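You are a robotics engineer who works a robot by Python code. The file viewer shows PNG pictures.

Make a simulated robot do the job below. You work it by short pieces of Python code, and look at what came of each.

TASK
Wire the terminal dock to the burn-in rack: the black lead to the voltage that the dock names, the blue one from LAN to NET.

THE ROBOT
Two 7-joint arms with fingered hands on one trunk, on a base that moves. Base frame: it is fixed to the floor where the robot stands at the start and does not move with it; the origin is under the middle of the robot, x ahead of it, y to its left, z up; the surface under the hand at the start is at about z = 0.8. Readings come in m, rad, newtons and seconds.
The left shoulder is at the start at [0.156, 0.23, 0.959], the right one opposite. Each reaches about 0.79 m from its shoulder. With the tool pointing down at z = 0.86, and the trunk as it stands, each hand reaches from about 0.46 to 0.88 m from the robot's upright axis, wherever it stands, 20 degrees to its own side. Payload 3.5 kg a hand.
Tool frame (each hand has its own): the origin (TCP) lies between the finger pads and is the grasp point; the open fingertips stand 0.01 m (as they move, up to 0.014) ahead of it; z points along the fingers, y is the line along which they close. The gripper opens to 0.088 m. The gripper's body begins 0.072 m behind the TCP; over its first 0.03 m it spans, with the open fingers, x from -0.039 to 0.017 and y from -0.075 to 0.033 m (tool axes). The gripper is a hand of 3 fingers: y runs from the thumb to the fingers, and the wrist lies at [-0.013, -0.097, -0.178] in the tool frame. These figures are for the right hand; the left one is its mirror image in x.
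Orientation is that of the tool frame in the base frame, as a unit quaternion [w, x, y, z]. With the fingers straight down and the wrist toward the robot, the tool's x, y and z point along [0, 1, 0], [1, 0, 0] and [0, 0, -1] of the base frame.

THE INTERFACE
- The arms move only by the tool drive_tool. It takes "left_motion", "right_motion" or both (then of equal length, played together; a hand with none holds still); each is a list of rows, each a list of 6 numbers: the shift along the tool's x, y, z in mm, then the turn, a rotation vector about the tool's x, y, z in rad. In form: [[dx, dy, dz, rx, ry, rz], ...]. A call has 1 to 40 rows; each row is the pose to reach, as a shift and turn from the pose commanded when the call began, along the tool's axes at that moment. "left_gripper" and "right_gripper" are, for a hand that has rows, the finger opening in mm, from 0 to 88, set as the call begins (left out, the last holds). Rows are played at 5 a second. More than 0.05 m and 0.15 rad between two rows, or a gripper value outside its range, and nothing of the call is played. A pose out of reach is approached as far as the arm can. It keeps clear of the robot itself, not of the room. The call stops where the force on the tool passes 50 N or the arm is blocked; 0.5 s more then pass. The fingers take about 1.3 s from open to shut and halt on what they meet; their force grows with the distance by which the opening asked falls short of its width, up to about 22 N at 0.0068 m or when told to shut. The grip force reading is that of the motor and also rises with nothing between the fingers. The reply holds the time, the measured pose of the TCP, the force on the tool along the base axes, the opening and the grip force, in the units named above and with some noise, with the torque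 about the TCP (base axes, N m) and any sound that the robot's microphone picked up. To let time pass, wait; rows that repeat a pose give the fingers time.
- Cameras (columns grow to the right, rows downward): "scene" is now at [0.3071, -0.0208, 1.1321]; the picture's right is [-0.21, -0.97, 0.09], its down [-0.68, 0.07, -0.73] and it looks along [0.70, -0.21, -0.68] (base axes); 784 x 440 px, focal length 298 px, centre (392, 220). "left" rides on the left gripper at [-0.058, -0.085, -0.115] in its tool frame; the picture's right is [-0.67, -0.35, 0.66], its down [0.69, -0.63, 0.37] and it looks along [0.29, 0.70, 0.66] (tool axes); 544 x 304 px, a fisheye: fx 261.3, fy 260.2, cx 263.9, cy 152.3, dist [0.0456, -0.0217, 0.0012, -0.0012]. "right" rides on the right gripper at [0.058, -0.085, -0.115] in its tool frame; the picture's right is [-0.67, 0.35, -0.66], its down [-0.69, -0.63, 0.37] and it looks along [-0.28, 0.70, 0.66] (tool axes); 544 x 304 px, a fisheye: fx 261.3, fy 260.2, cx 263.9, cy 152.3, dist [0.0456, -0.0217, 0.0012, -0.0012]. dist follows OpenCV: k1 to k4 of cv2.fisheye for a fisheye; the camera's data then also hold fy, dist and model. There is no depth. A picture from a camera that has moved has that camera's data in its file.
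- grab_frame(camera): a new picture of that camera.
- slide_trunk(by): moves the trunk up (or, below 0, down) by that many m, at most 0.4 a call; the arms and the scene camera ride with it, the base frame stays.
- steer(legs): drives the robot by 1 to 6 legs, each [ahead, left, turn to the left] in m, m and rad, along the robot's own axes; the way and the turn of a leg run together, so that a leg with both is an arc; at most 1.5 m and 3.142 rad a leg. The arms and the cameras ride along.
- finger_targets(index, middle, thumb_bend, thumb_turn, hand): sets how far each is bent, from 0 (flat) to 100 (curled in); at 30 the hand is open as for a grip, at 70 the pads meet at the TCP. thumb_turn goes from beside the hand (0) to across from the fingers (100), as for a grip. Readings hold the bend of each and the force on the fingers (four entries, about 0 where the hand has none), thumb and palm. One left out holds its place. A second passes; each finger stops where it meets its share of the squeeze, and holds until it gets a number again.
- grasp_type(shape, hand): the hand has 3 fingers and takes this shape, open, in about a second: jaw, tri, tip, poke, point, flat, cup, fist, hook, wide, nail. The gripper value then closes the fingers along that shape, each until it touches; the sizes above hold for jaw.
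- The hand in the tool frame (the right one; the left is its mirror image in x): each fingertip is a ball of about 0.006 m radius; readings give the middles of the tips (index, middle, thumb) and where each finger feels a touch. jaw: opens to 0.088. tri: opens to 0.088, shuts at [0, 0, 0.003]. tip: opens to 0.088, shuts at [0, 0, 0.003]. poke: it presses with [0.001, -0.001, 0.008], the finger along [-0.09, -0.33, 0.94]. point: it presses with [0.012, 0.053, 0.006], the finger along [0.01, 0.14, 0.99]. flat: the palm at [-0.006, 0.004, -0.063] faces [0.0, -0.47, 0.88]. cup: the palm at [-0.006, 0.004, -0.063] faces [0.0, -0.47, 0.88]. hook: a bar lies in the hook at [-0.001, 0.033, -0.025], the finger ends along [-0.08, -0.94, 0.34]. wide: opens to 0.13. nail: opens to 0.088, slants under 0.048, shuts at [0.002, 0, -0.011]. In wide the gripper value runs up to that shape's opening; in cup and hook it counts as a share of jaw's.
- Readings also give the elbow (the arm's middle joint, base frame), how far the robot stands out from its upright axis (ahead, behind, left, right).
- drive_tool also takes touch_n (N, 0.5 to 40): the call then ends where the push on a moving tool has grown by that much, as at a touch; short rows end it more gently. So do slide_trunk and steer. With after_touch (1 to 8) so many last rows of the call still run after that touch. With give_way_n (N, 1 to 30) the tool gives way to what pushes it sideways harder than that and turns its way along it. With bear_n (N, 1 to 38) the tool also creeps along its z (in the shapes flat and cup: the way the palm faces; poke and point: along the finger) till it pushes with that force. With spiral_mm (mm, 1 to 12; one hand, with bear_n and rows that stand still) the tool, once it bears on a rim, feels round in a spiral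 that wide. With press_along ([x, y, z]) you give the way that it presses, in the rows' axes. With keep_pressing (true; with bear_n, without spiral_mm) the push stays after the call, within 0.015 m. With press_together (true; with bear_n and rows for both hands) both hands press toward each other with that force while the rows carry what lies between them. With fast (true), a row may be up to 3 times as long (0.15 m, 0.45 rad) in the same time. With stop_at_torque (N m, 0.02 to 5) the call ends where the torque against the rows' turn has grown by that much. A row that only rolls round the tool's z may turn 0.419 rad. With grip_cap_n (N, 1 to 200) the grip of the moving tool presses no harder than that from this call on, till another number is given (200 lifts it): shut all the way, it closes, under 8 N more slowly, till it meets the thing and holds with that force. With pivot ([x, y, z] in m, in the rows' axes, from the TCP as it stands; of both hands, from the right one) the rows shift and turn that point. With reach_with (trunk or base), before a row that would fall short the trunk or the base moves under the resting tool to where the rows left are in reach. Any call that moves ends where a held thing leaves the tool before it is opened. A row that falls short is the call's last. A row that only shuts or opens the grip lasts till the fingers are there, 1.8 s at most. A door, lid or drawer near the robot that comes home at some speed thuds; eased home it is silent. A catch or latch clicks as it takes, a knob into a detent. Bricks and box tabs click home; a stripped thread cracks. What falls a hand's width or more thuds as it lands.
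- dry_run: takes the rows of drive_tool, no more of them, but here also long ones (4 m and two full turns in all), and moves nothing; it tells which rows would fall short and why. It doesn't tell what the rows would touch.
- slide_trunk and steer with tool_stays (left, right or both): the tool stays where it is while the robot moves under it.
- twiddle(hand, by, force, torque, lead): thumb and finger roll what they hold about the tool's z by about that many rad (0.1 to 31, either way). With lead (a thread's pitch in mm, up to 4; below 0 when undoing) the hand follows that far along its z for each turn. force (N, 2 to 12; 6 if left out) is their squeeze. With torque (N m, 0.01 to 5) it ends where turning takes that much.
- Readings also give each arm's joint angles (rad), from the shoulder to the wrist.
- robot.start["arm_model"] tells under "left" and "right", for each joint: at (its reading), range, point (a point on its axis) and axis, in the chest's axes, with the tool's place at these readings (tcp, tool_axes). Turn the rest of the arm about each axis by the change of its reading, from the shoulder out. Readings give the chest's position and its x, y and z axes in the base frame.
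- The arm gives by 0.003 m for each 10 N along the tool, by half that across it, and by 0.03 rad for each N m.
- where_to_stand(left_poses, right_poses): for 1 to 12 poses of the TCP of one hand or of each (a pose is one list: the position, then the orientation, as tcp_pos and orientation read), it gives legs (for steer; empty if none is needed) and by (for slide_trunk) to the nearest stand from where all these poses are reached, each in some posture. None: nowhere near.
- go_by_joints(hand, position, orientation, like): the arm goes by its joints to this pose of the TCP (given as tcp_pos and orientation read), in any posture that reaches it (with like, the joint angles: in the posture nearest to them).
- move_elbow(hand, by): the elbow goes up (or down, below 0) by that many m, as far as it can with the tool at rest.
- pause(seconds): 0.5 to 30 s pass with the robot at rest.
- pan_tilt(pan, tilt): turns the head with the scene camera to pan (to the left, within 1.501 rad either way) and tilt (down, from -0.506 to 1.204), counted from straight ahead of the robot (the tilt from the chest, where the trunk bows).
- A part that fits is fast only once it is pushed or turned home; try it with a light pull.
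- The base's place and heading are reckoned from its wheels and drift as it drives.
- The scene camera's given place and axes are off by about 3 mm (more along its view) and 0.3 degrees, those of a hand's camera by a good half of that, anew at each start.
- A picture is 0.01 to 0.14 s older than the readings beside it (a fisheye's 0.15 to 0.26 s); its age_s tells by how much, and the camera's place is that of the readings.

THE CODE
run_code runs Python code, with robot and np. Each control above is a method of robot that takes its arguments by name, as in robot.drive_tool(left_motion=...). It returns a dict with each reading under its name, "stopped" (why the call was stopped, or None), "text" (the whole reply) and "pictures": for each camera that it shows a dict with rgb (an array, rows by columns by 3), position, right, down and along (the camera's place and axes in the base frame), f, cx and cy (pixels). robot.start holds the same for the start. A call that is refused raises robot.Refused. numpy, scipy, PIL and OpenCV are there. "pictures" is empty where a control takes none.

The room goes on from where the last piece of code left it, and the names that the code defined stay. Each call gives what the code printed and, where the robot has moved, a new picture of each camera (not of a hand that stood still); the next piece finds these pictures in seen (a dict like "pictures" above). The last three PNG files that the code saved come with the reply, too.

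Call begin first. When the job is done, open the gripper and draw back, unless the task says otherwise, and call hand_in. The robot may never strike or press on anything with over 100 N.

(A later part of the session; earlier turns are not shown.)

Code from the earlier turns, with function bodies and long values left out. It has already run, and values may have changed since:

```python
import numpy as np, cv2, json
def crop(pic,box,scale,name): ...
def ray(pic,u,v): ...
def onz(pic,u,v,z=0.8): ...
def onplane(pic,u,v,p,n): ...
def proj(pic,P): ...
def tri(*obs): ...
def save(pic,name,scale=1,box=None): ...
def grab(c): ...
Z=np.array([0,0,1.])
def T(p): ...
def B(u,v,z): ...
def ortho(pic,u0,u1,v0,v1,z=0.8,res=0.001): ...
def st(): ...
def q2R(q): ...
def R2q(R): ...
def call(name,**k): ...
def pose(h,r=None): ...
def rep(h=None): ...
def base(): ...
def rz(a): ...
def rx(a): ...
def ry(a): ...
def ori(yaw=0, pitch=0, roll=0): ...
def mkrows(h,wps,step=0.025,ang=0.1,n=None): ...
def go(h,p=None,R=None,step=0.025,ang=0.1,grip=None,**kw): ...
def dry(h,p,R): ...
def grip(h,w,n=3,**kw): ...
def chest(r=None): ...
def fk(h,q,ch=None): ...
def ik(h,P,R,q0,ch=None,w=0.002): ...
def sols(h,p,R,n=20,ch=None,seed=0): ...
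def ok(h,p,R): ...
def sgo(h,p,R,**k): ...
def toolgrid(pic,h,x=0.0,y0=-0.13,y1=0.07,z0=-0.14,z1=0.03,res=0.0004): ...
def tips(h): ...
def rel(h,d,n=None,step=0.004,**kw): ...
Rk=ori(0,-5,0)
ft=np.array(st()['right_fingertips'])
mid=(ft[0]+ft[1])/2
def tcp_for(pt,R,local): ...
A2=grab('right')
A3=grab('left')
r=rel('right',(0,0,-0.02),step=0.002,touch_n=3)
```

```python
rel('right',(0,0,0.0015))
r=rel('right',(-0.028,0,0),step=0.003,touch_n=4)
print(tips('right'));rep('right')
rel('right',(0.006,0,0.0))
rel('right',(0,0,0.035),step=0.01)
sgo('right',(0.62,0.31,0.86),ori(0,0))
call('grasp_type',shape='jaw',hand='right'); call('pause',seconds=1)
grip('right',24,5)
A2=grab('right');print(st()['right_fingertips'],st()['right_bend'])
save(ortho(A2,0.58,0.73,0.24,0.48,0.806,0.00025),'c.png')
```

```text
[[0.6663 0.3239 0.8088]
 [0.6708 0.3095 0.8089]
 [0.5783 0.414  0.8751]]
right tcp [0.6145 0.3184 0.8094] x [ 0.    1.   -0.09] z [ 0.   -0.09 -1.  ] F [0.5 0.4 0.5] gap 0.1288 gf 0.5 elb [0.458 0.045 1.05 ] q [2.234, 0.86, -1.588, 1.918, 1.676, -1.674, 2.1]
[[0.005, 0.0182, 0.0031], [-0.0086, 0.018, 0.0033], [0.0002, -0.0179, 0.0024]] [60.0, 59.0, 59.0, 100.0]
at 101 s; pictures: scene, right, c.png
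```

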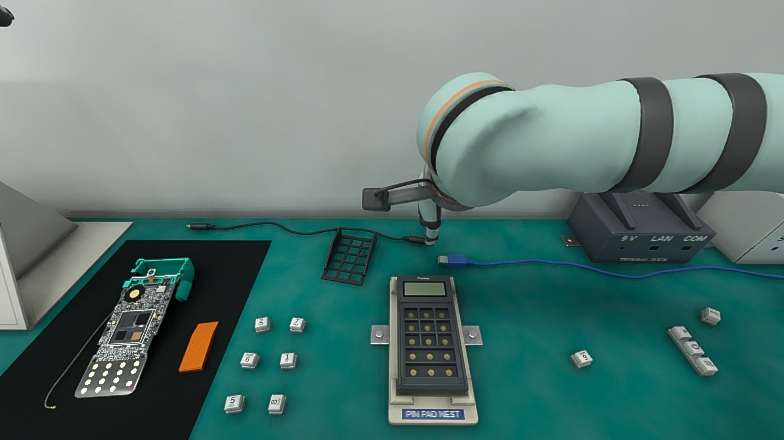

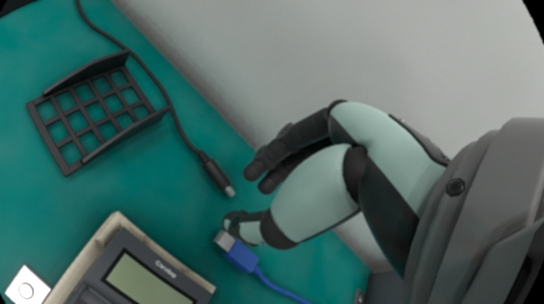

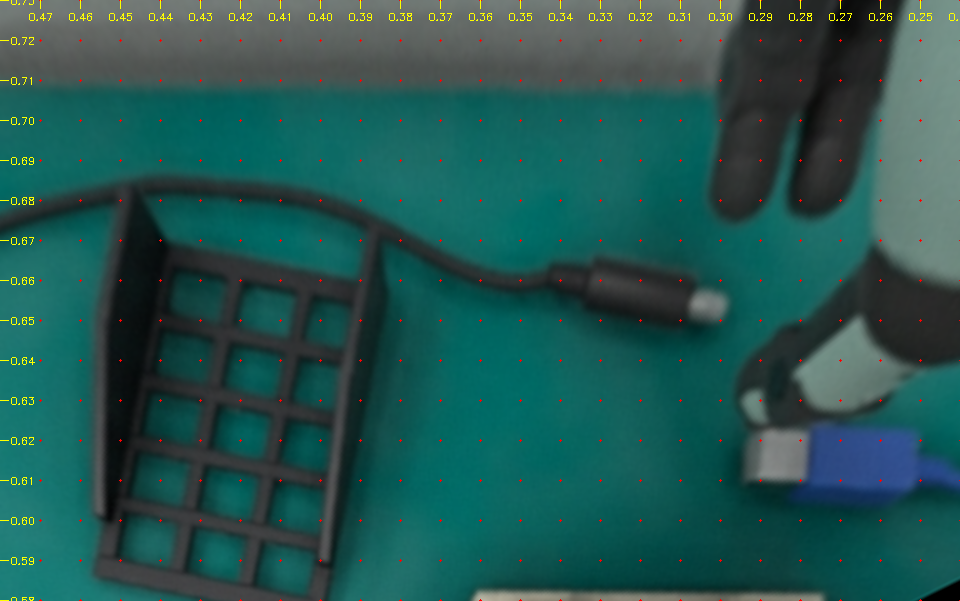

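```python
sh=np.array([0.6545,0.3065]); d=np.array([np.sin(np.radians(-11.7)),-np.cos(np.radians(-11.7))])
g=sh-0.0172*d
Rg=ori(-11.7,-10)
sgo('right',(g[0],g[1],0.835),Rg,step=0.01)
A2=grab('right');print(tips('right'));rep('right')
save(ortho(A2,0.61,0.71,0.27,0.39,0.806,0.00015),'c.png')
```

```text
[[0.6769 0.3238 0.831 ]
 [0.674  0.3107 0.8332]
 [0.6407 0.3266 0.8325]]
right tcp [0.6582 0.3232 0.8349] x [ 0.2   0.96 -0.18] z [-0.03 -0.17 -0.98] F [ 0.   0.5 -0.4] gap 0.025 gf 0.1 elb [0.459 0.096 1.065] q [2.327, 0.702, -1.648, 1.597, 1.871, -1.819, 2.119]
at 103 s; pictures: scene, right, c.png
```

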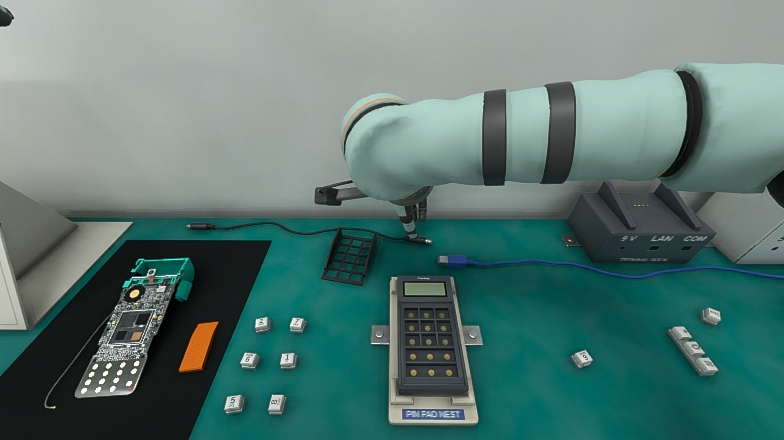

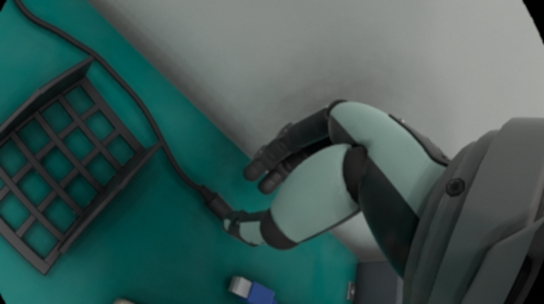

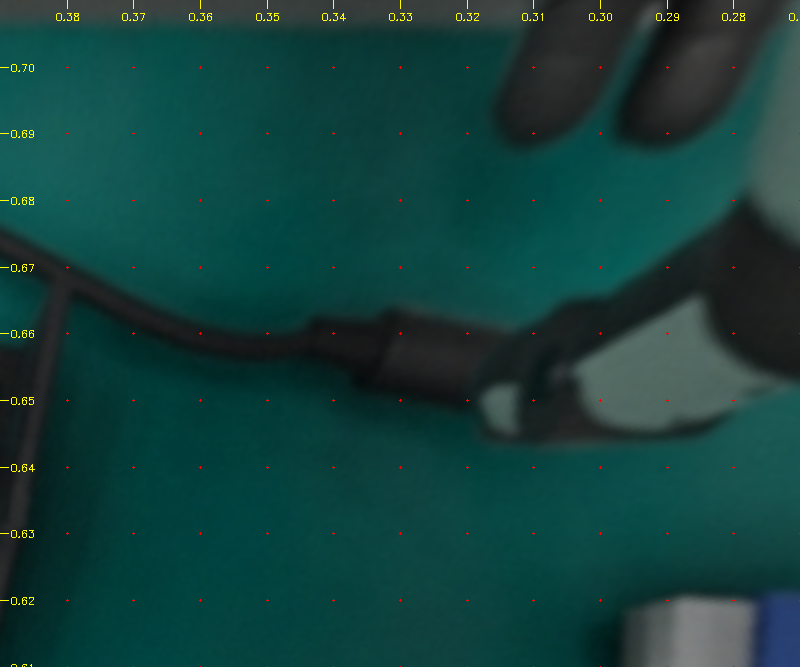

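```python
rel('right',(-0.0015,0.001,-0.017),step=0.006,touch_n=3)
r=rel('right',(0,0,-0.012),step=0.0015,touch_n=2.5)
print(tips('right'));rep('right');print(st()['right_finger forces'])
rel('right',(0,0,0.0007))
r=grip('right',0,8)
print(r['text'][r['text'].find('right_tcp'):])
A2=grab('right');save(A2,'b.png',5,(170,130,330,260))
```

```text
STOPPED drive_tool stopped in row 7 (right hand): the force on the tool changed by as much as was asked; the commanded pose now lies on the row's line, as far along as the tool got
[[0.6759 0.3266 0.808 ]
 [0.673  0.3135 0.8102]
 [0.6396 0.3294 0.8095]]
right tcp [0.6572 0.326  0.8119] x [ 0.2   0.96 -0.18] z [-0.03 -0.17 -0.98] F [-0.6 -0.2 -1. ] gap 0.0251 gf 0.0 elb [0.468 0.096 1.051] q [2.288, 0.686, -1.663, 1.611, 1.82, -1.792, 2.147]
[0.0, 0.0, 0.0, 0.0, 0.0, 0.1]
right_tcp_pos: [0.7223, 0.1262, 0.8124]
right_orientation: [0.046, 0.855, 0.512, -0.075]
right_ft_force: [-0.1, -2.0, 2.8]
right_mean force: [0.03, -0.4, 1.14]
right_moment: [-0.03, 0.0, 0.03]
right_finger_gap: 0.0055
right_finger_force: 21.8
right_shape: jaw
right_bend: [68.0, 69.0, 66.0, 100.0]
right_finger forces: [13.5, 6.2, 0.0, 0.1, 19.1, 0.1]
right_fingertips: [[0.0062, 0.0069, 0.0028], [-0.0102, 0.009, 0.0029], [0.0006, -0.0089, 0.0018]]
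right_touch: [[0.0065, 0.0054, 0.0038], [-0.0103, 0.0039, 0.0043], [-0.0003, -0.006, 0.0032]]
right_joint angles: [2.288, 0.686, -1.663, 1.609, 1.822, -1.792, 2.145]
right_elbow: [0.476, -0.0411, 1.0513]
right joints allow a turn about the tool's z of: [1.047, -2.618]
trunk travel left (down, up): [-0.052, 0.403]
robot x, y, heading: [0.1248, 0.3375, -0.288]
stands out: [0.675, 0.255, 0.531, 0.321]
chest position: [0.2193, 0.3076, 0.949]
chest axes: [[0.8716, -0.2599, -0.4157], [0.2854, 0.9584, -0.0009], [0.3987, -0.1179, 0.9095]]
head pan, tilt: [0.0, 0.302]
stops so far: 1
at 109 s; pictures: scene, right, b.png
```

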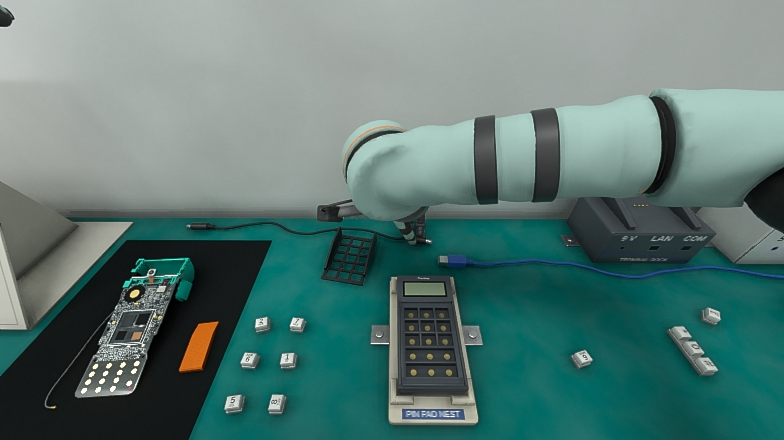

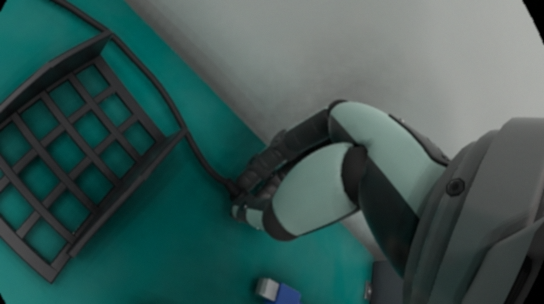

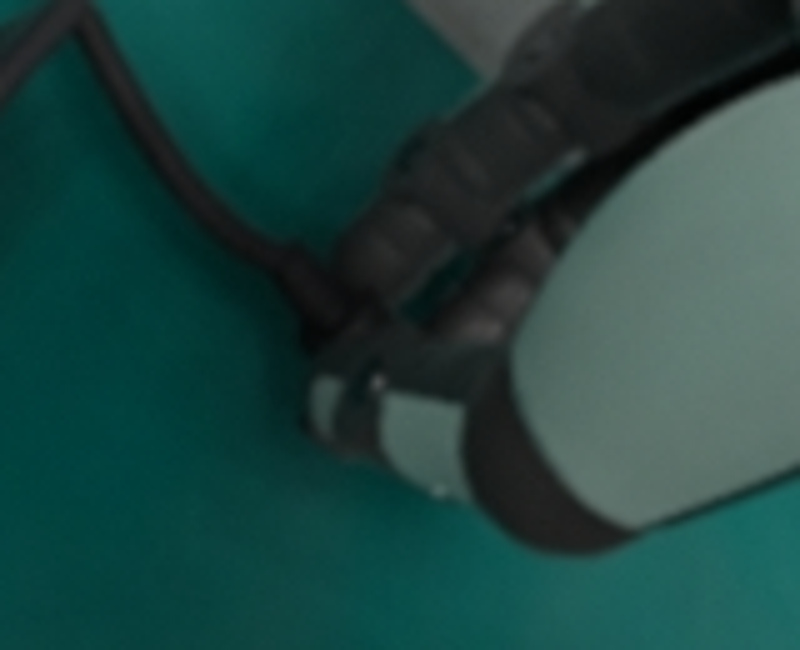

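```python
grip('right',22,5)
Rg=ori(-11.7,-8)
go('right',(0.6562,0.3232,0.8125),Rg)
rep('right')
r=call('drive_tool',right_motion=[[0]*6]*6,bear_n=4,press_along=[float(x) for x in pose('right')[1].T@(-Z)])
rep('right');print(tips('right'),st()['right_finger forces'])
r=call('drive_tool',right_motion=[[0]*6]*8,right_gripper=0,bear_n=4,press_along=[float(x) for x in pose('right')[1].T@(-Z)])
def gr(h):
    r=st(); print(h,'gap',r[h+'_finger_gap'],'ff',r[h+'_finger forces'],'tips',r[h+'_fingertips'],'touch',r.get(h+'_touch'))
rep('right');gr('right')
rel('right',(0,0,0.025),step=0.006)
rep('right');gr('right')
A2=grab('right');save(A2,'b.png',5,(170,130,330,260))
A1=grab('scene');save(A1,'a.png',6,(360,180,480,260))
```

```text
right tcp [0.657  0.3211 0.8121] x [ 0.2   0.97 -0.14] z [-0.02 -0.14 -0.99] F [ 0.9 -0.3  0.4] gap 0.0234 gf 0.1 elb [0.466 0.089 1.052] q [2.278, 0.721, -1.653, 1.648, 1.794, -1.765, 2.155]
right tcp [0.6565 0.3214 0.8099] x [ 0.2   0.97 -0.14] z [-0.02 -0.14 -0.99] F [-0.1 -0.7  4.8] gap 0.0234 gf 0.0 elb [0.463 0.088 1.054] q [2.274, 0.719, -1.655, 1.646, 1.787, -1.763, 2.157]
[[0.6733 0.3227 0.8062]
 [0.6709 0.3082 0.8092]
 [0.6384 0.3248 0.8084]] [5.0, 0.0, 0.0, 0.1, 0.0, 0.0]
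right tcp [0.656  0.3212 0.8101] x [ 0.2   0.97 -0.14] z [-0.03 -0.14 -0.99] F [ 0.3 -1.3  5. ] gap 0.0074 gf 22.3 elb [0.463 0.088 1.054] q [2.276, 0.719, -1.655, 1.646, 1.792, -1.765, 2.157]
right gap 0.0074 ff [13.2, 6.8, 0.0, 0.0, 18.7, 0.0] tips [[0.0044, 0.0084, 0.0031], [-0.0088, 0.0079, 0.003], [-0.0004, -0.0093, 0.001]] touch [[0.0054, 0.0051, 0.0032], [-0.0089, 0.0053, 0.0036], [0.0006, -0.0057, 0.0032]]
right tcp [0.6555 0.3219 0.8351] x [ 0.2   0.97 -0.14] z [-0.03 -0.14 -0.99] F [-0.4  0.3  0.3] gap 0.0069 gf 21.9 elb [0.459 0.087 1.064] q [2.318, 0.731, -1.639, 1.635, 1.848, -1.792, 2.135]
right gap 0.0069 ff [12.3, 5.4, 0.0, 0.1, 17.2, 0.0] tips [[0.0044, 0.0084, 0.0031], [-0.0099, 0.0072, 0.003], [0.0, -0.0104, 0.0017]] touch [[0.0057, 0.0043, 0.0029], [-0.0082, 0.0038, 0.0036], [0.0003, -0.0064, 0.003]]
at 117 s; pictures: scene, right, b.png, a.png
```

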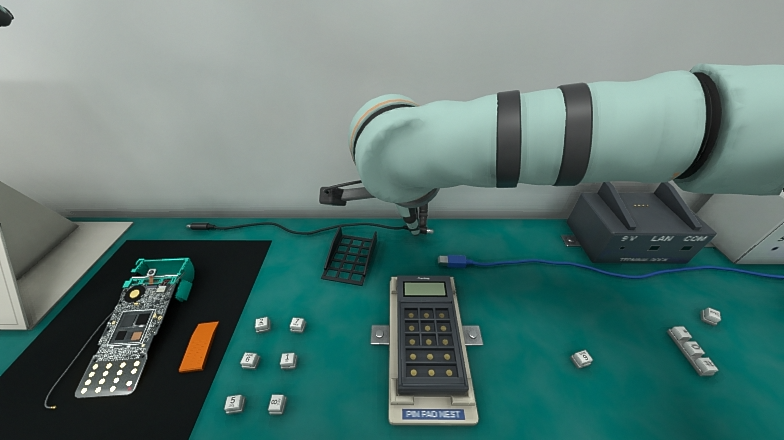

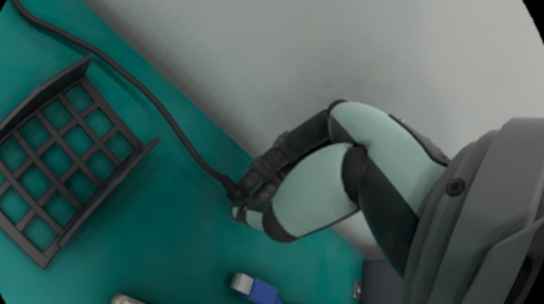

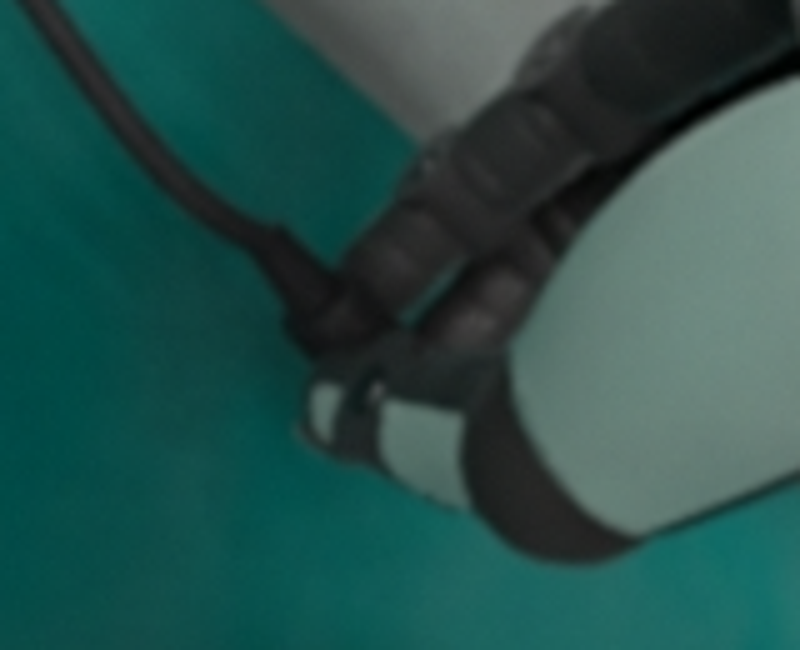

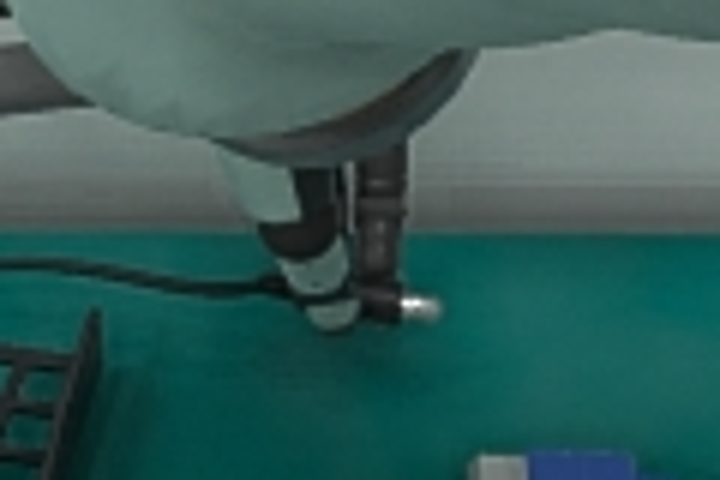

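```python
sgo('right',(0.658,0.34,0.90),ori(-5,-8),step=0.01)
sgo('right',(0.660,0.38,0.98),ori(0,-8),step=0.012)
rep('right');gr('right')
A1=grab('scene');save(A1,'a.png',3,(150,60,480,300))
A3=grab('left');save(A3,'b.png',2)
```

```text
STOPPED drive_tool stopped in row 1 (right hand): the held thing left the tool; the commanded pose is now the measured one
off by 0.0884 0.096
right tcp [0.6588 0.3388 0.9018] x [ 0.09  0.99 -0.14] z [-0.02 -0.14 -0.99] F [0.1 0.8 0.4] gap 0.0002 gf 21.9 elb [0.45  0.094 1.091] q [2.396, 0.726, -1.553, 1.536, 1.948, -1.829, 1.943]
right gap 0.0002 ff [0.0, 0.0, 0.0, 0.1, 0.0, 0.1] tips [[0.0069, 0.001, 0.003], [-0.0092, 0.0017, 0.002], [-0.0001, -0.0028, 0.0014]] touch None
at 120 s; pictures: scene, right, a.png, b.png
```

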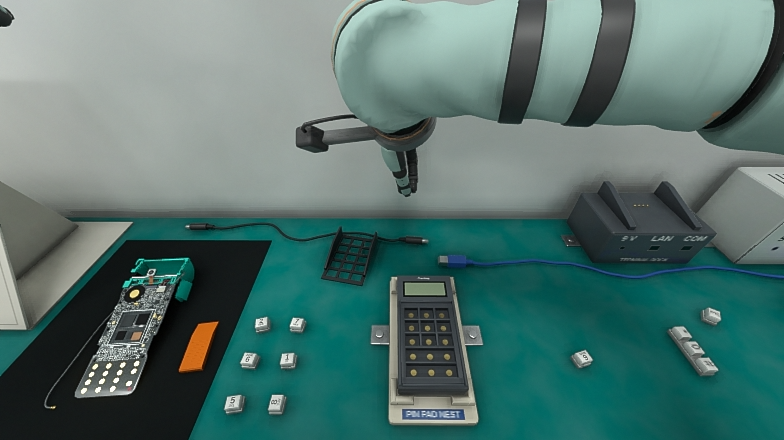

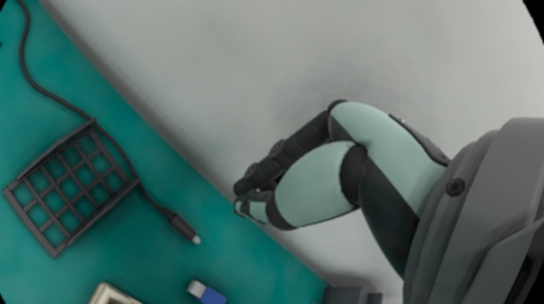

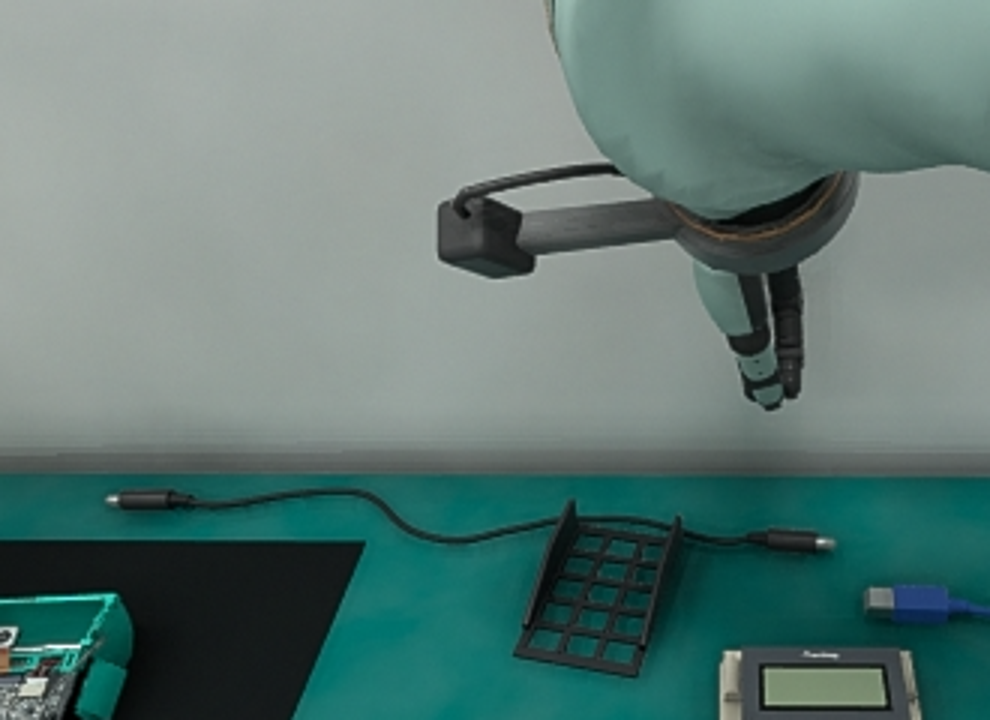

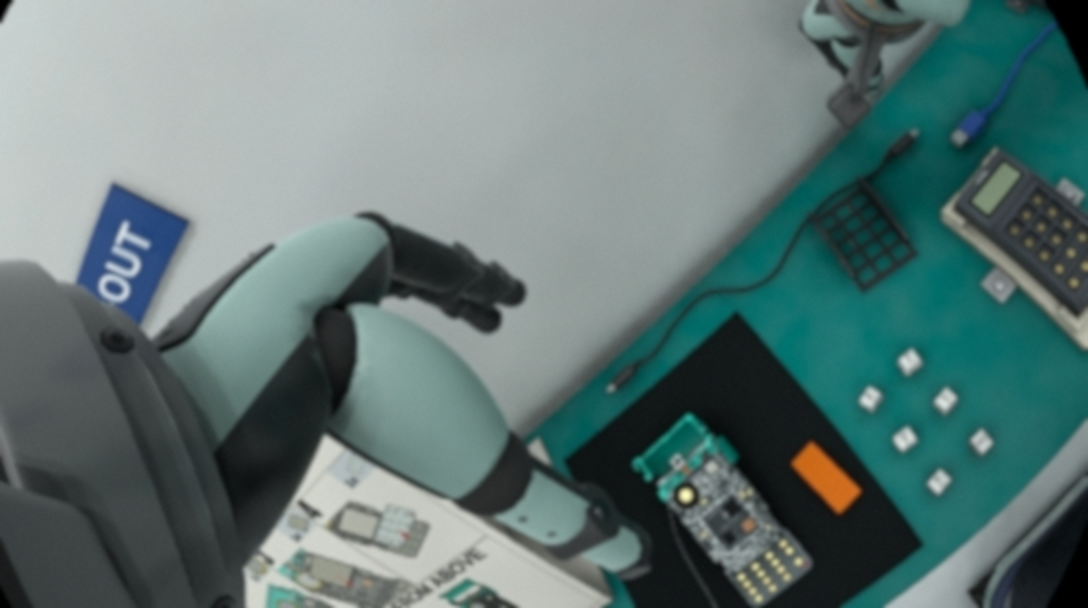

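```python
sgo('right',(0.62,0.31,0.865),ori(0,0),grip=24)
call('grasp_type',shape='nail',hand='right')
grip('right',22,8)
gr('right')
A2=grab('right')
save(ortho(A2,0.58,0.73,0.24,0.48,0.806,0.00025),'c.png')
```

```text
right gap 0.0223 ff [0.0, 0.0, 0.1, 0.0, 0.0, 0.1] tips [[0.0027, 0.0166, -0.011], [-0.0084, -0.0031, -0.04], [0.0019, -0.0181, -0.0118]] touch None
at 125 s; pictures: scene, right, c.png
```

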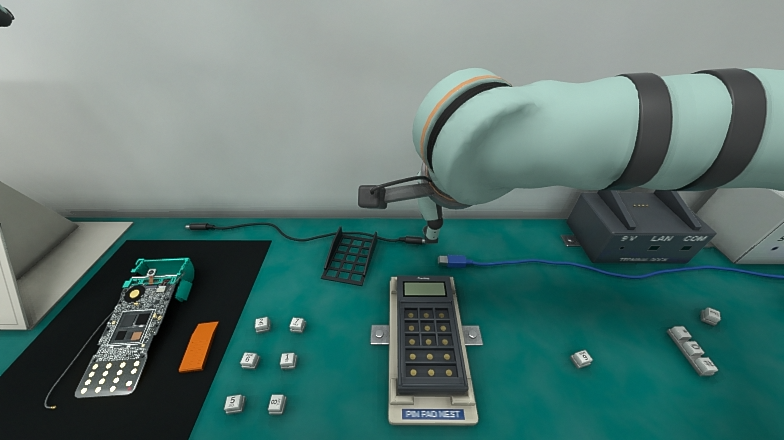

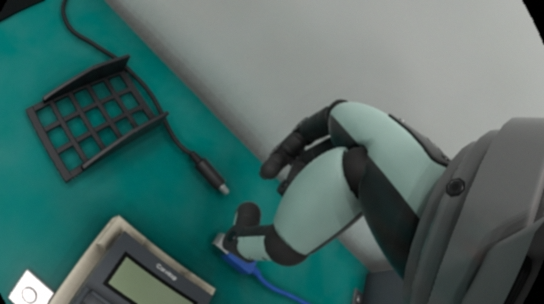

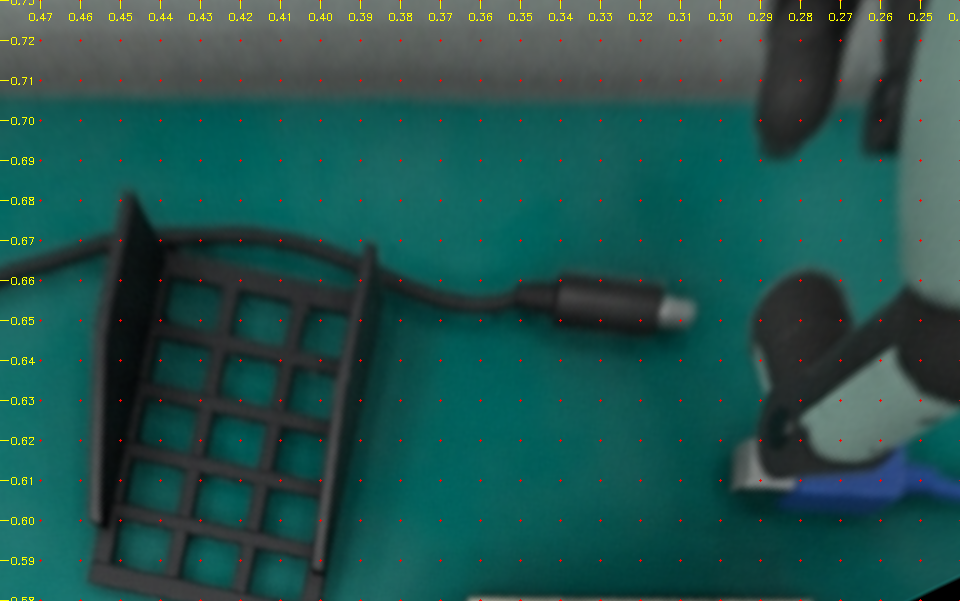

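```python
NL={'right':np.array([0.0022,0,-0.011]),'left':np.array([-0.0022,0,-0.011])}
def fine(h,p,R,it=2):
    for i in range(it):
        go(h,p,R,step=0.006)
        if np.linalg.norm(T(pose(h)[0])-np.array(p))<0.0006: break
def bear(h,n,f,dirT=(0,0,-1),**kw):
    return call('drive_tool',**{h+'_motion':[[0]*6]*n},bear_n=f,press_along=[float(x) for x in pose(h)[1].T@B(*dirT)],**kw)
Rg=ori(-5.5,-7)
sgo('right',tcp_for((0.654,0.3315,0.835),Rg,NL['right']),Rg,step=0.012)
A2=grab('right'); save(ortho(A2,0.61,0.71,0.28,0.40,0.806,0.00015),'c.png')
go('right',tcp_for((0.654,0.3315,0.812),Rg,NL['right']),Rg,step=0.005,touch_n=4)
print(tips('right'));rep('right')
A2=grab('right');save(A2,'b.png',5,(170,130,330,260))
```

```text
[[0.6716 0.3292 0.8107]
 [0.6513 0.3234 0.8408]
 [0.637  0.3318 0.8116]]
right tcp [0.6547 0.3268 0.8001] x [ 0.1   0.99 -0.12] z [-0.01 -0.12 -0.99] F [ 0.5  0.  -0.8] gap 0.0224 gf 0.1 elb [0.467 0.075 1.04 ] q [2.22, 0.745, -1.607, 1.688, 1.702, -1.698, 2.068]
at 128 s; pictures: scene, right, c.png, b.png
```

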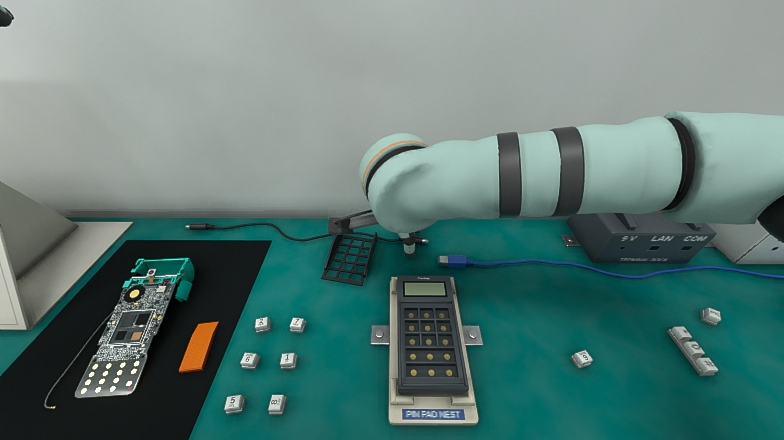

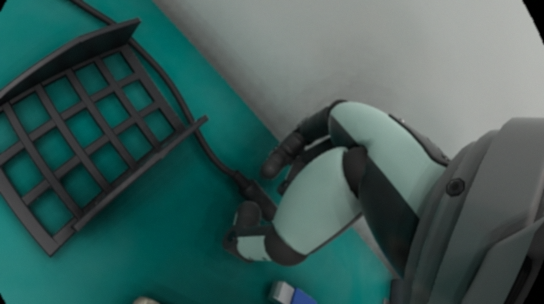

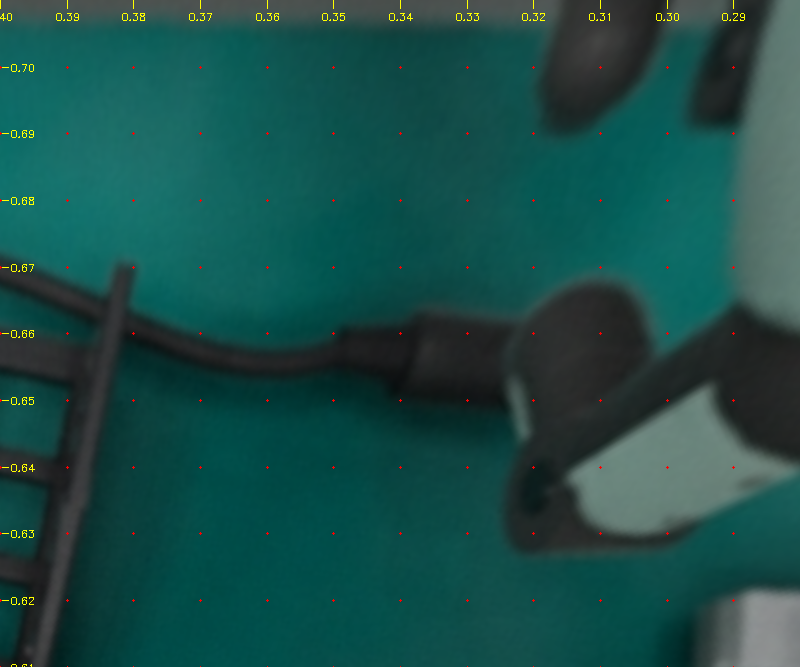

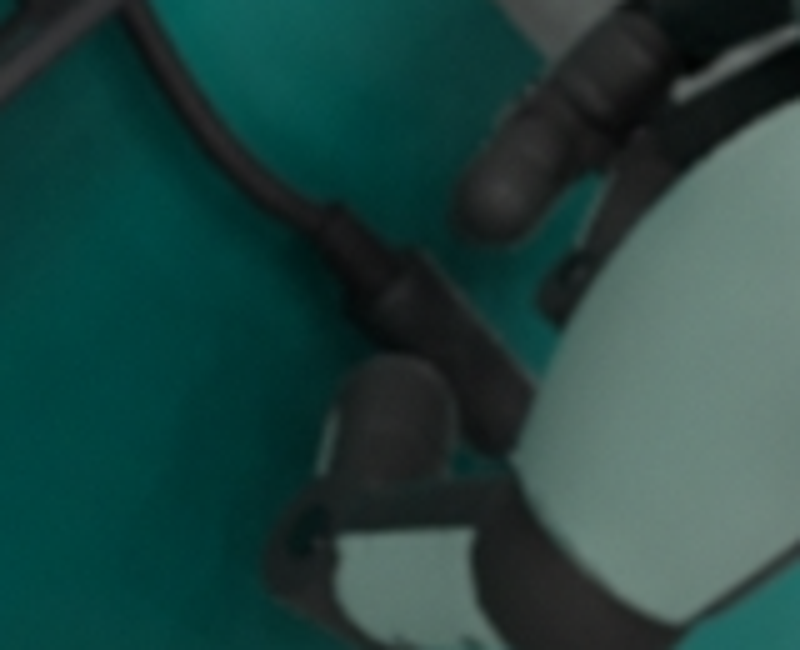

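```python
bear('right',8,3); rep('right');print(tips('right'));gr('right')
bear('right',10,3,right_gripper=0,grip_cap_n=6); rep('right');gr('right')
rel('right',(0,0,0.008),n=2);rep('right');gr('right')
A2=grab('right');save(A2,'b.png',5,(170,130,330,260))
for i in range(3):
    call('pause',seconds=6);gr('right')
A2=grab('right');save(A2,'c.png',5,(170,130,330,260))
```

```text
right tcp [0.6557 0.3277 0.7953] x [ 0.1   0.99 -0.12] z [-0.01 -0.12 -0.99] F [1.1 0.5 5. ] gap 0.0223 gf 0.1 elb [0.468 0.079 1.035] q [2.21, 0.737, -1.613, 1.682, 1.688, -1.696, 2.072]
[[0.6719 0.3294 0.8062]
 [0.6522 0.3247 0.836 ]
 [0.638  0.3328 0.8067]]
right gap 0.0223 ff [5.1, 0.0, 0.1, 0.0, 0.0, 0.0] tips [[0.0019, 0.016, -0.0112], [-0.0084, -0.0031, -0.04], [0.0019, -0.0181, -0.0118]] touch [[0.0052, 0.0128, -0.0053], None, None]
right tcp [0.6552 0.328  0.7953] x [ 0.1   0.99 -0.13] z [-0.01 -0.12 -0.99] F [ 0.2 -0.2  2.5] gap 0.0083 gf 5.6 elb [0.468 0.079 1.035] q [2.211, 0.737, -1.613, 1.684, 1.691, -1.698, 2.07]
right gap 0.0083 ff [6.2, 0.0, 0.0, 0.0, 5.0, 0.1] tips [[0.0031, 0.008, -0.0115], [-0.0064, -0.002, -0.0493], [0.0019, -0.0122, -0.0125]] touch [[0.0026, 0.0056, -0.0094], None, [0.0024, -0.0085, -0.0116]]
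right tcp [0.6538 0.3278 0.8023] x [ 0.1   0.99 -0.13] z [-0.01 -0.12 -0.99] F [0.5 0.6 0.5] gap 0.0068 gf 6.1 elb [0.466 0.079 1.039] q [2.224, 0.744, -1.609, 1.688, 1.705, -1.705, 2.07]
right gap 0.0068 ff [4.6, 0.0, 0.1, 0.0, 4.5, 0.0] tips [[0.0035, 0.0076, -0.0091], [-0.0064, -0.002, -0.0493], [0.0019, -0.0122, -0.0125]] touch [[0.0036, 0.0046, -0.0103], None, [0.0025, -0.0065, -0.0118]]
right gap 0.0067 ff [4.6, 0.0, 0.0, 0.0, 4.8, 0.1] tips [[0.0041, 0.0076, -0.0109], [-0.0069, -0.001, -0.0487], [0.0027, -0.0121, -0.011]] touch [[0.0039, 0.0041, -0.0106], None, [0.0032, -0.0074, -0.0098]]
right gap 0.0067 ff [4.8, 0.1, 0.0, 0.0, 4.8, 0.0] tips [[0.0041, 0.0076, -0.0109], [-0.0069, -0.001, -0.0487], [0.0027, -0.0121, -0.011]] touch [[0.0043, 0.0043, -0.0101], None, [0.0026, -0.0079, -0.0096]]
right gap 0.0067 ff [4.9, 0.0, 0.0, 0.0, 5.1, 0.0] tips [[0.0041, 0.0076, -0.0109], [-0.0069, -0.001, -0.0487], [0.0027, -0.0121, -0.011]] touch [[0.0044, 0.0038, -0.0098], None, [0.0032, -0.0071, -0.0107]]
at 152 s; pictures: scene, right, b.png, c.png
```

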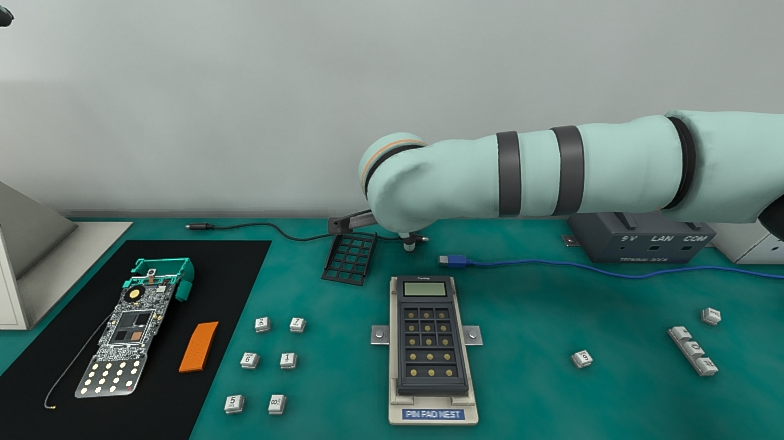

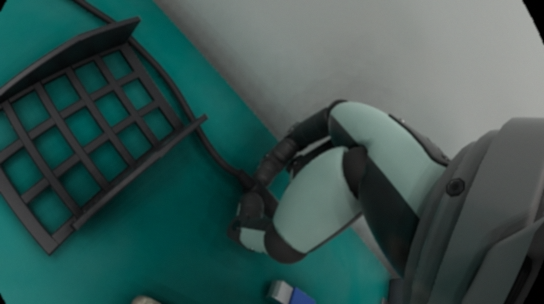

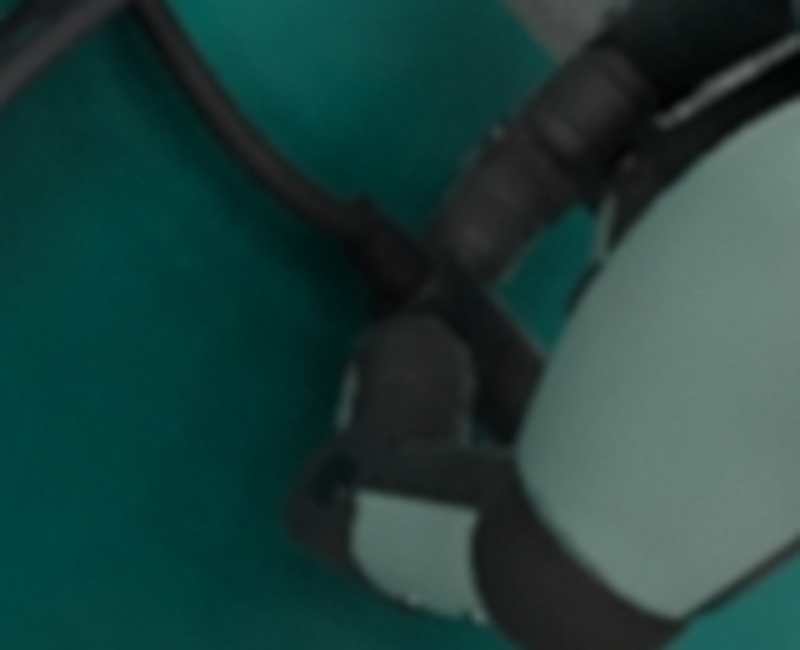

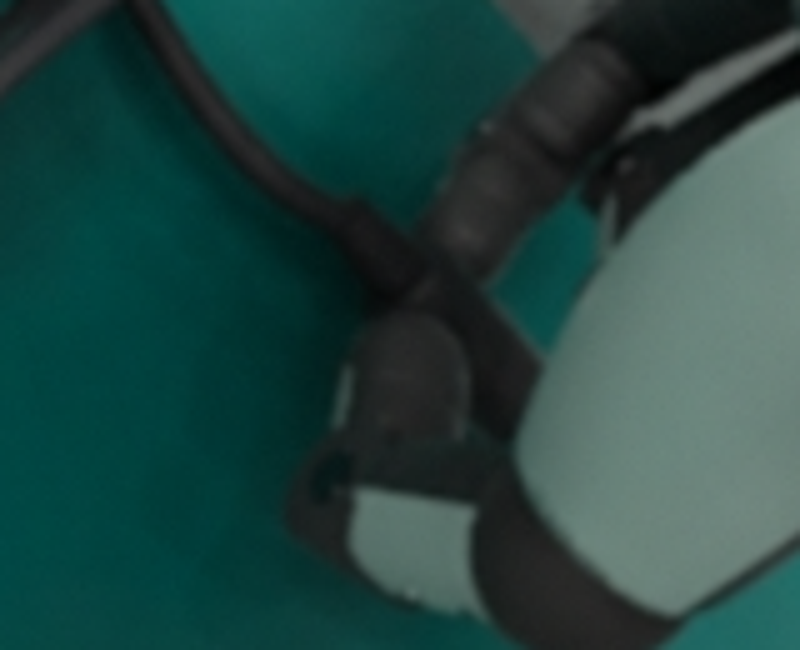

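```python
grip('right',0,6,grip_cap_n=14);gr('right')
for i in range(3):
    call('pause',seconds=8);gr('right')
A2=grab('right');save(A2,'c.png',5,(170,130,330,260))
A1=grab('scene');save(A1,'a.png',8,(370,210,460,270))
```

```text
right gap 0.0067 ff [12.1, 0.1, 0.1, 0.0, 12.0, 0.0] tips [[0.003, 0.0082, -0.0113], [-0.0069, -0.001, -0.0487], [0.0031, -0.0108, -0.0107]] touch [[0.0021, 0.0039, -0.0094], None, [0.0027, -0.0075, -0.0108]]
right gap 0.0067 ff [12.1, 0.0, 0.0, 0.1, 12.1, 0.1] tips [[0.003, 0.0082, -0.0113], [-0.0069, -0.001, -0.0487], [0.0031, -0.0108, -0.0107]] touch [[0.0023, 0.0041, -0.0102], None, [0.0034, -0.0065, -0.0113]]
right gap 0.0067 ff [12.3, 0.0, 0.0, 0.1, 12.3, 0.1] tips [[0.0053, 0.0069, -0.0109], [-0.0069, -0.001, -0.0487], [0.0045, -0.0108, -0.0119]] touch [[0.0045, 0.0039, -0.0106], None, [0.0045, -0.0075, -0.0104]]
right gap 0.0052 ff [12.3, 0.0, 0.0, 0.1, 12.2, 0.0] tips [[0.0026, 0.0069, -0.0103], [-0.0062, -0.0014, -0.0502], [0.0038, -0.0109, -0.0123]] touch [[0.0029, 0.0044, -0.01], None, [0.0038, -0.0072, -0.0113]]
at 177 s; pictures: scene, c.png, a.png
```

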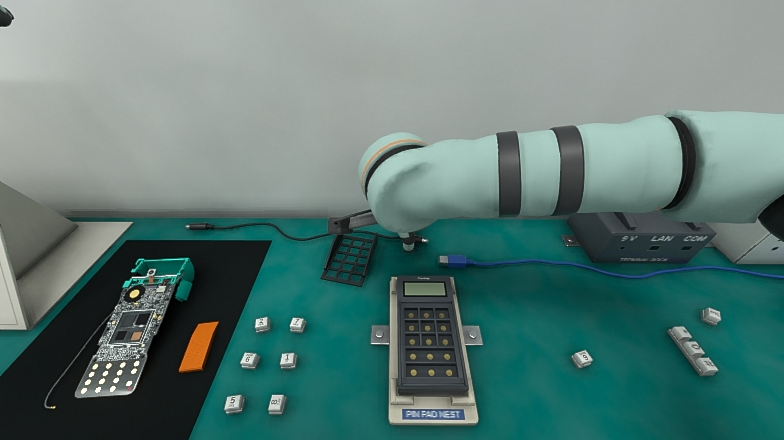

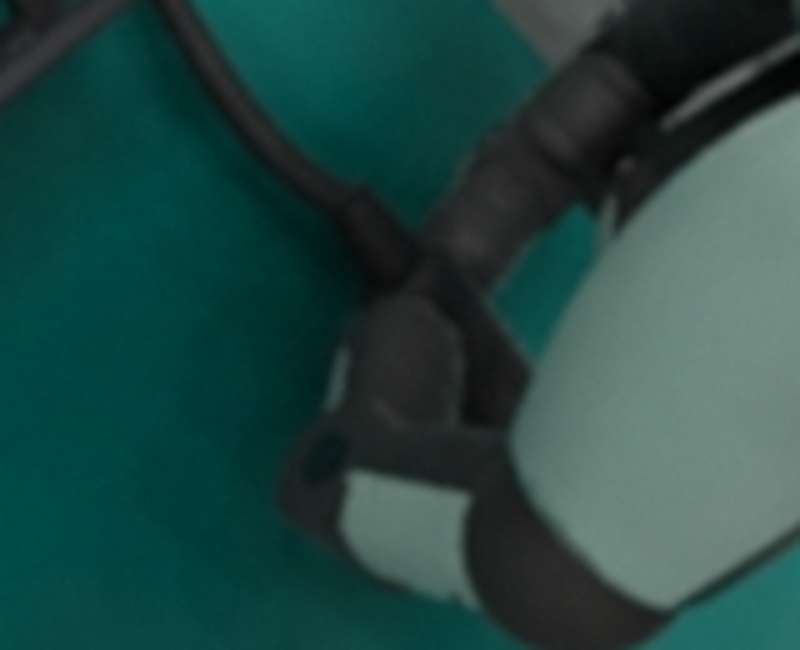

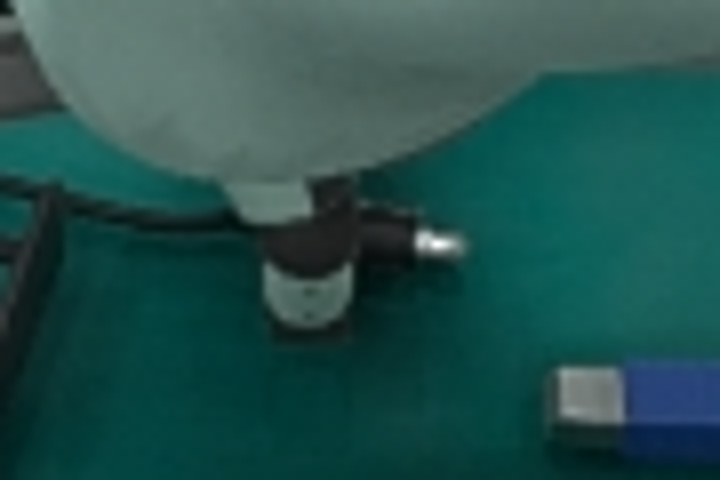

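```python
grip('right',0,4,grip_cap_n=6.5);gr('right')
rel('right',(0.005,0,0.015),step=0.004)
rel('right',(0.0,0.005,0.05),step=0.008)
gr('right');rep('right')
A2=grab('right');save(A2,'c.png',5,(170,130,330,260))
A1=grab('scene');save(A1,'a.png',3,(150,120,480,300))
```

```text
right gap 0.005 ff [6.7, 0.0, 0.0, 0.1, 6.6, 0.1] tips [[0.0032, 0.0085, -0.0101], [-0.0062, -0.0014, -0.0502], [0.0013, -0.0114, -0.0111]] touch [[0.003, 0.0041, -0.0096], None, [0.0025, -0.0072, -0.0103]]
right gap 0.0055 ff [6.4, 0.0, 0.0, 0.0, 6.3, 0.0] tips [[0.0032, 0.0085, -0.0101], [-0.0062, -0.0014, -0.0502], [0.0013, -0.0114, -0.0111]] touch [[0.0027, 0.0037, -0.0102], None, [0.0031, -0.0066, -0.0101]]
right tcp [0.6602 0.3337 0.8675] x [ 0.1   0.99 -0.13] z [-0.01 -0.12 -0.99] F [0.2 0.9 0.4] gap 0.0055 gf 6.5 elb [0.461 0.084 1.069] q [2.327, 0.747, -1.56, 1.602, 1.852, -1.777, 1.986]
at 182 s; pictures: scene, right, c.png, a.png
```

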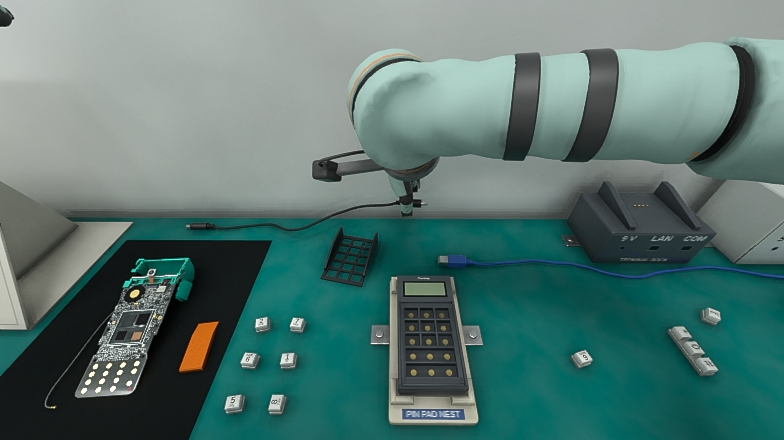

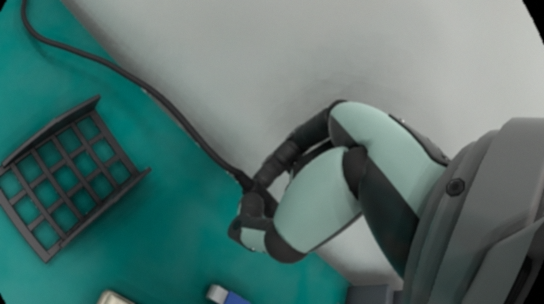

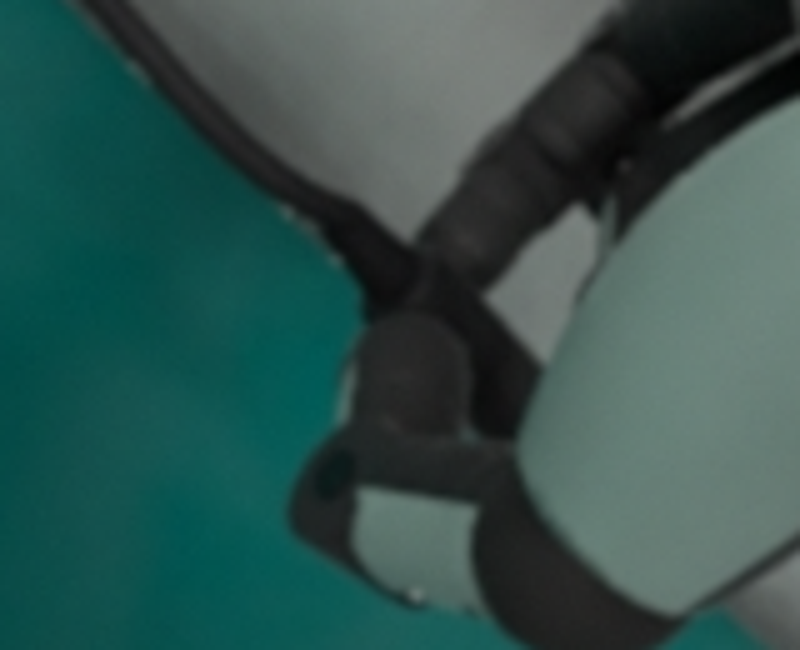

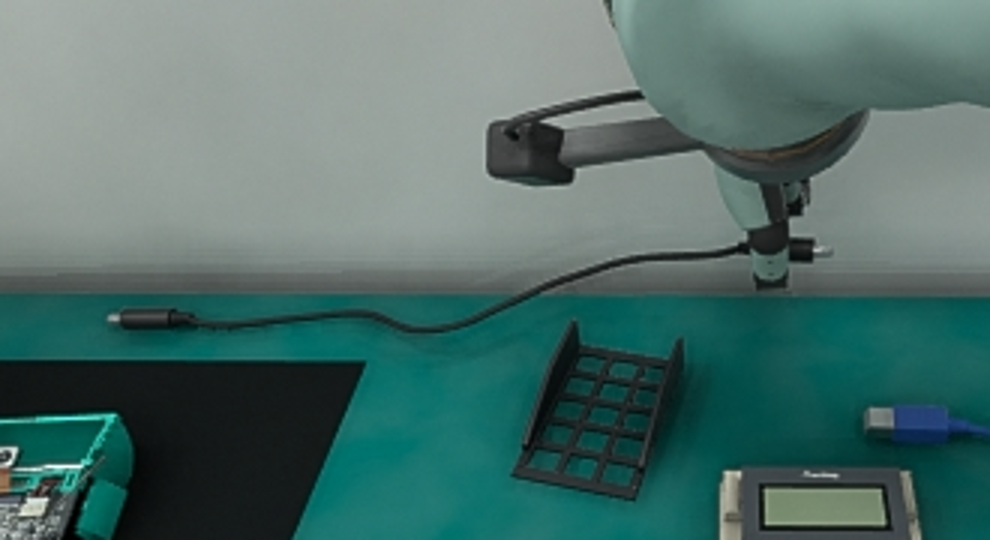

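```python
sgo('left',(0.44,0.66,1.08),ori(0,0),grip=24)
sgo('right',(0.658,0.37,0.98),ori(-3,10),step=0.012,ang=0.05)
gr('right');rep('right')
print(ok('right',(0.655,0.48,1.17),ori(0,35)))
A1=grab('scene');save(A1,'a.png',3,(150,60,480,300))
```

```text
right gap 0.0058 ff [7.0, 0.0, 0.1, 0.0, 6.9, 0.0] tips [[0.0024, 0.0081, -0.0105], [-0.0062, -0.0014, -0.0502], [0.0013, -0.0114, -0.0111]] touch [[0.0011, 0.0045, -0.0089], None, [0.0018, -0.0083, -0.01]]
right tcp [0.6592 0.3699 0.9811] x [0.05 0.98 0.18] z [ 0.02  0.18 -0.98] F [ 0.5  0.  -1.3] gap 0.0058 gf 7.0 elb [0.44  0.072 1.099] q [2.407, 0.808, -1.368, 1.501, 1.951, -1.681, 1.881]
True
at 186 s; pictures: scene, right, left, a.png
```

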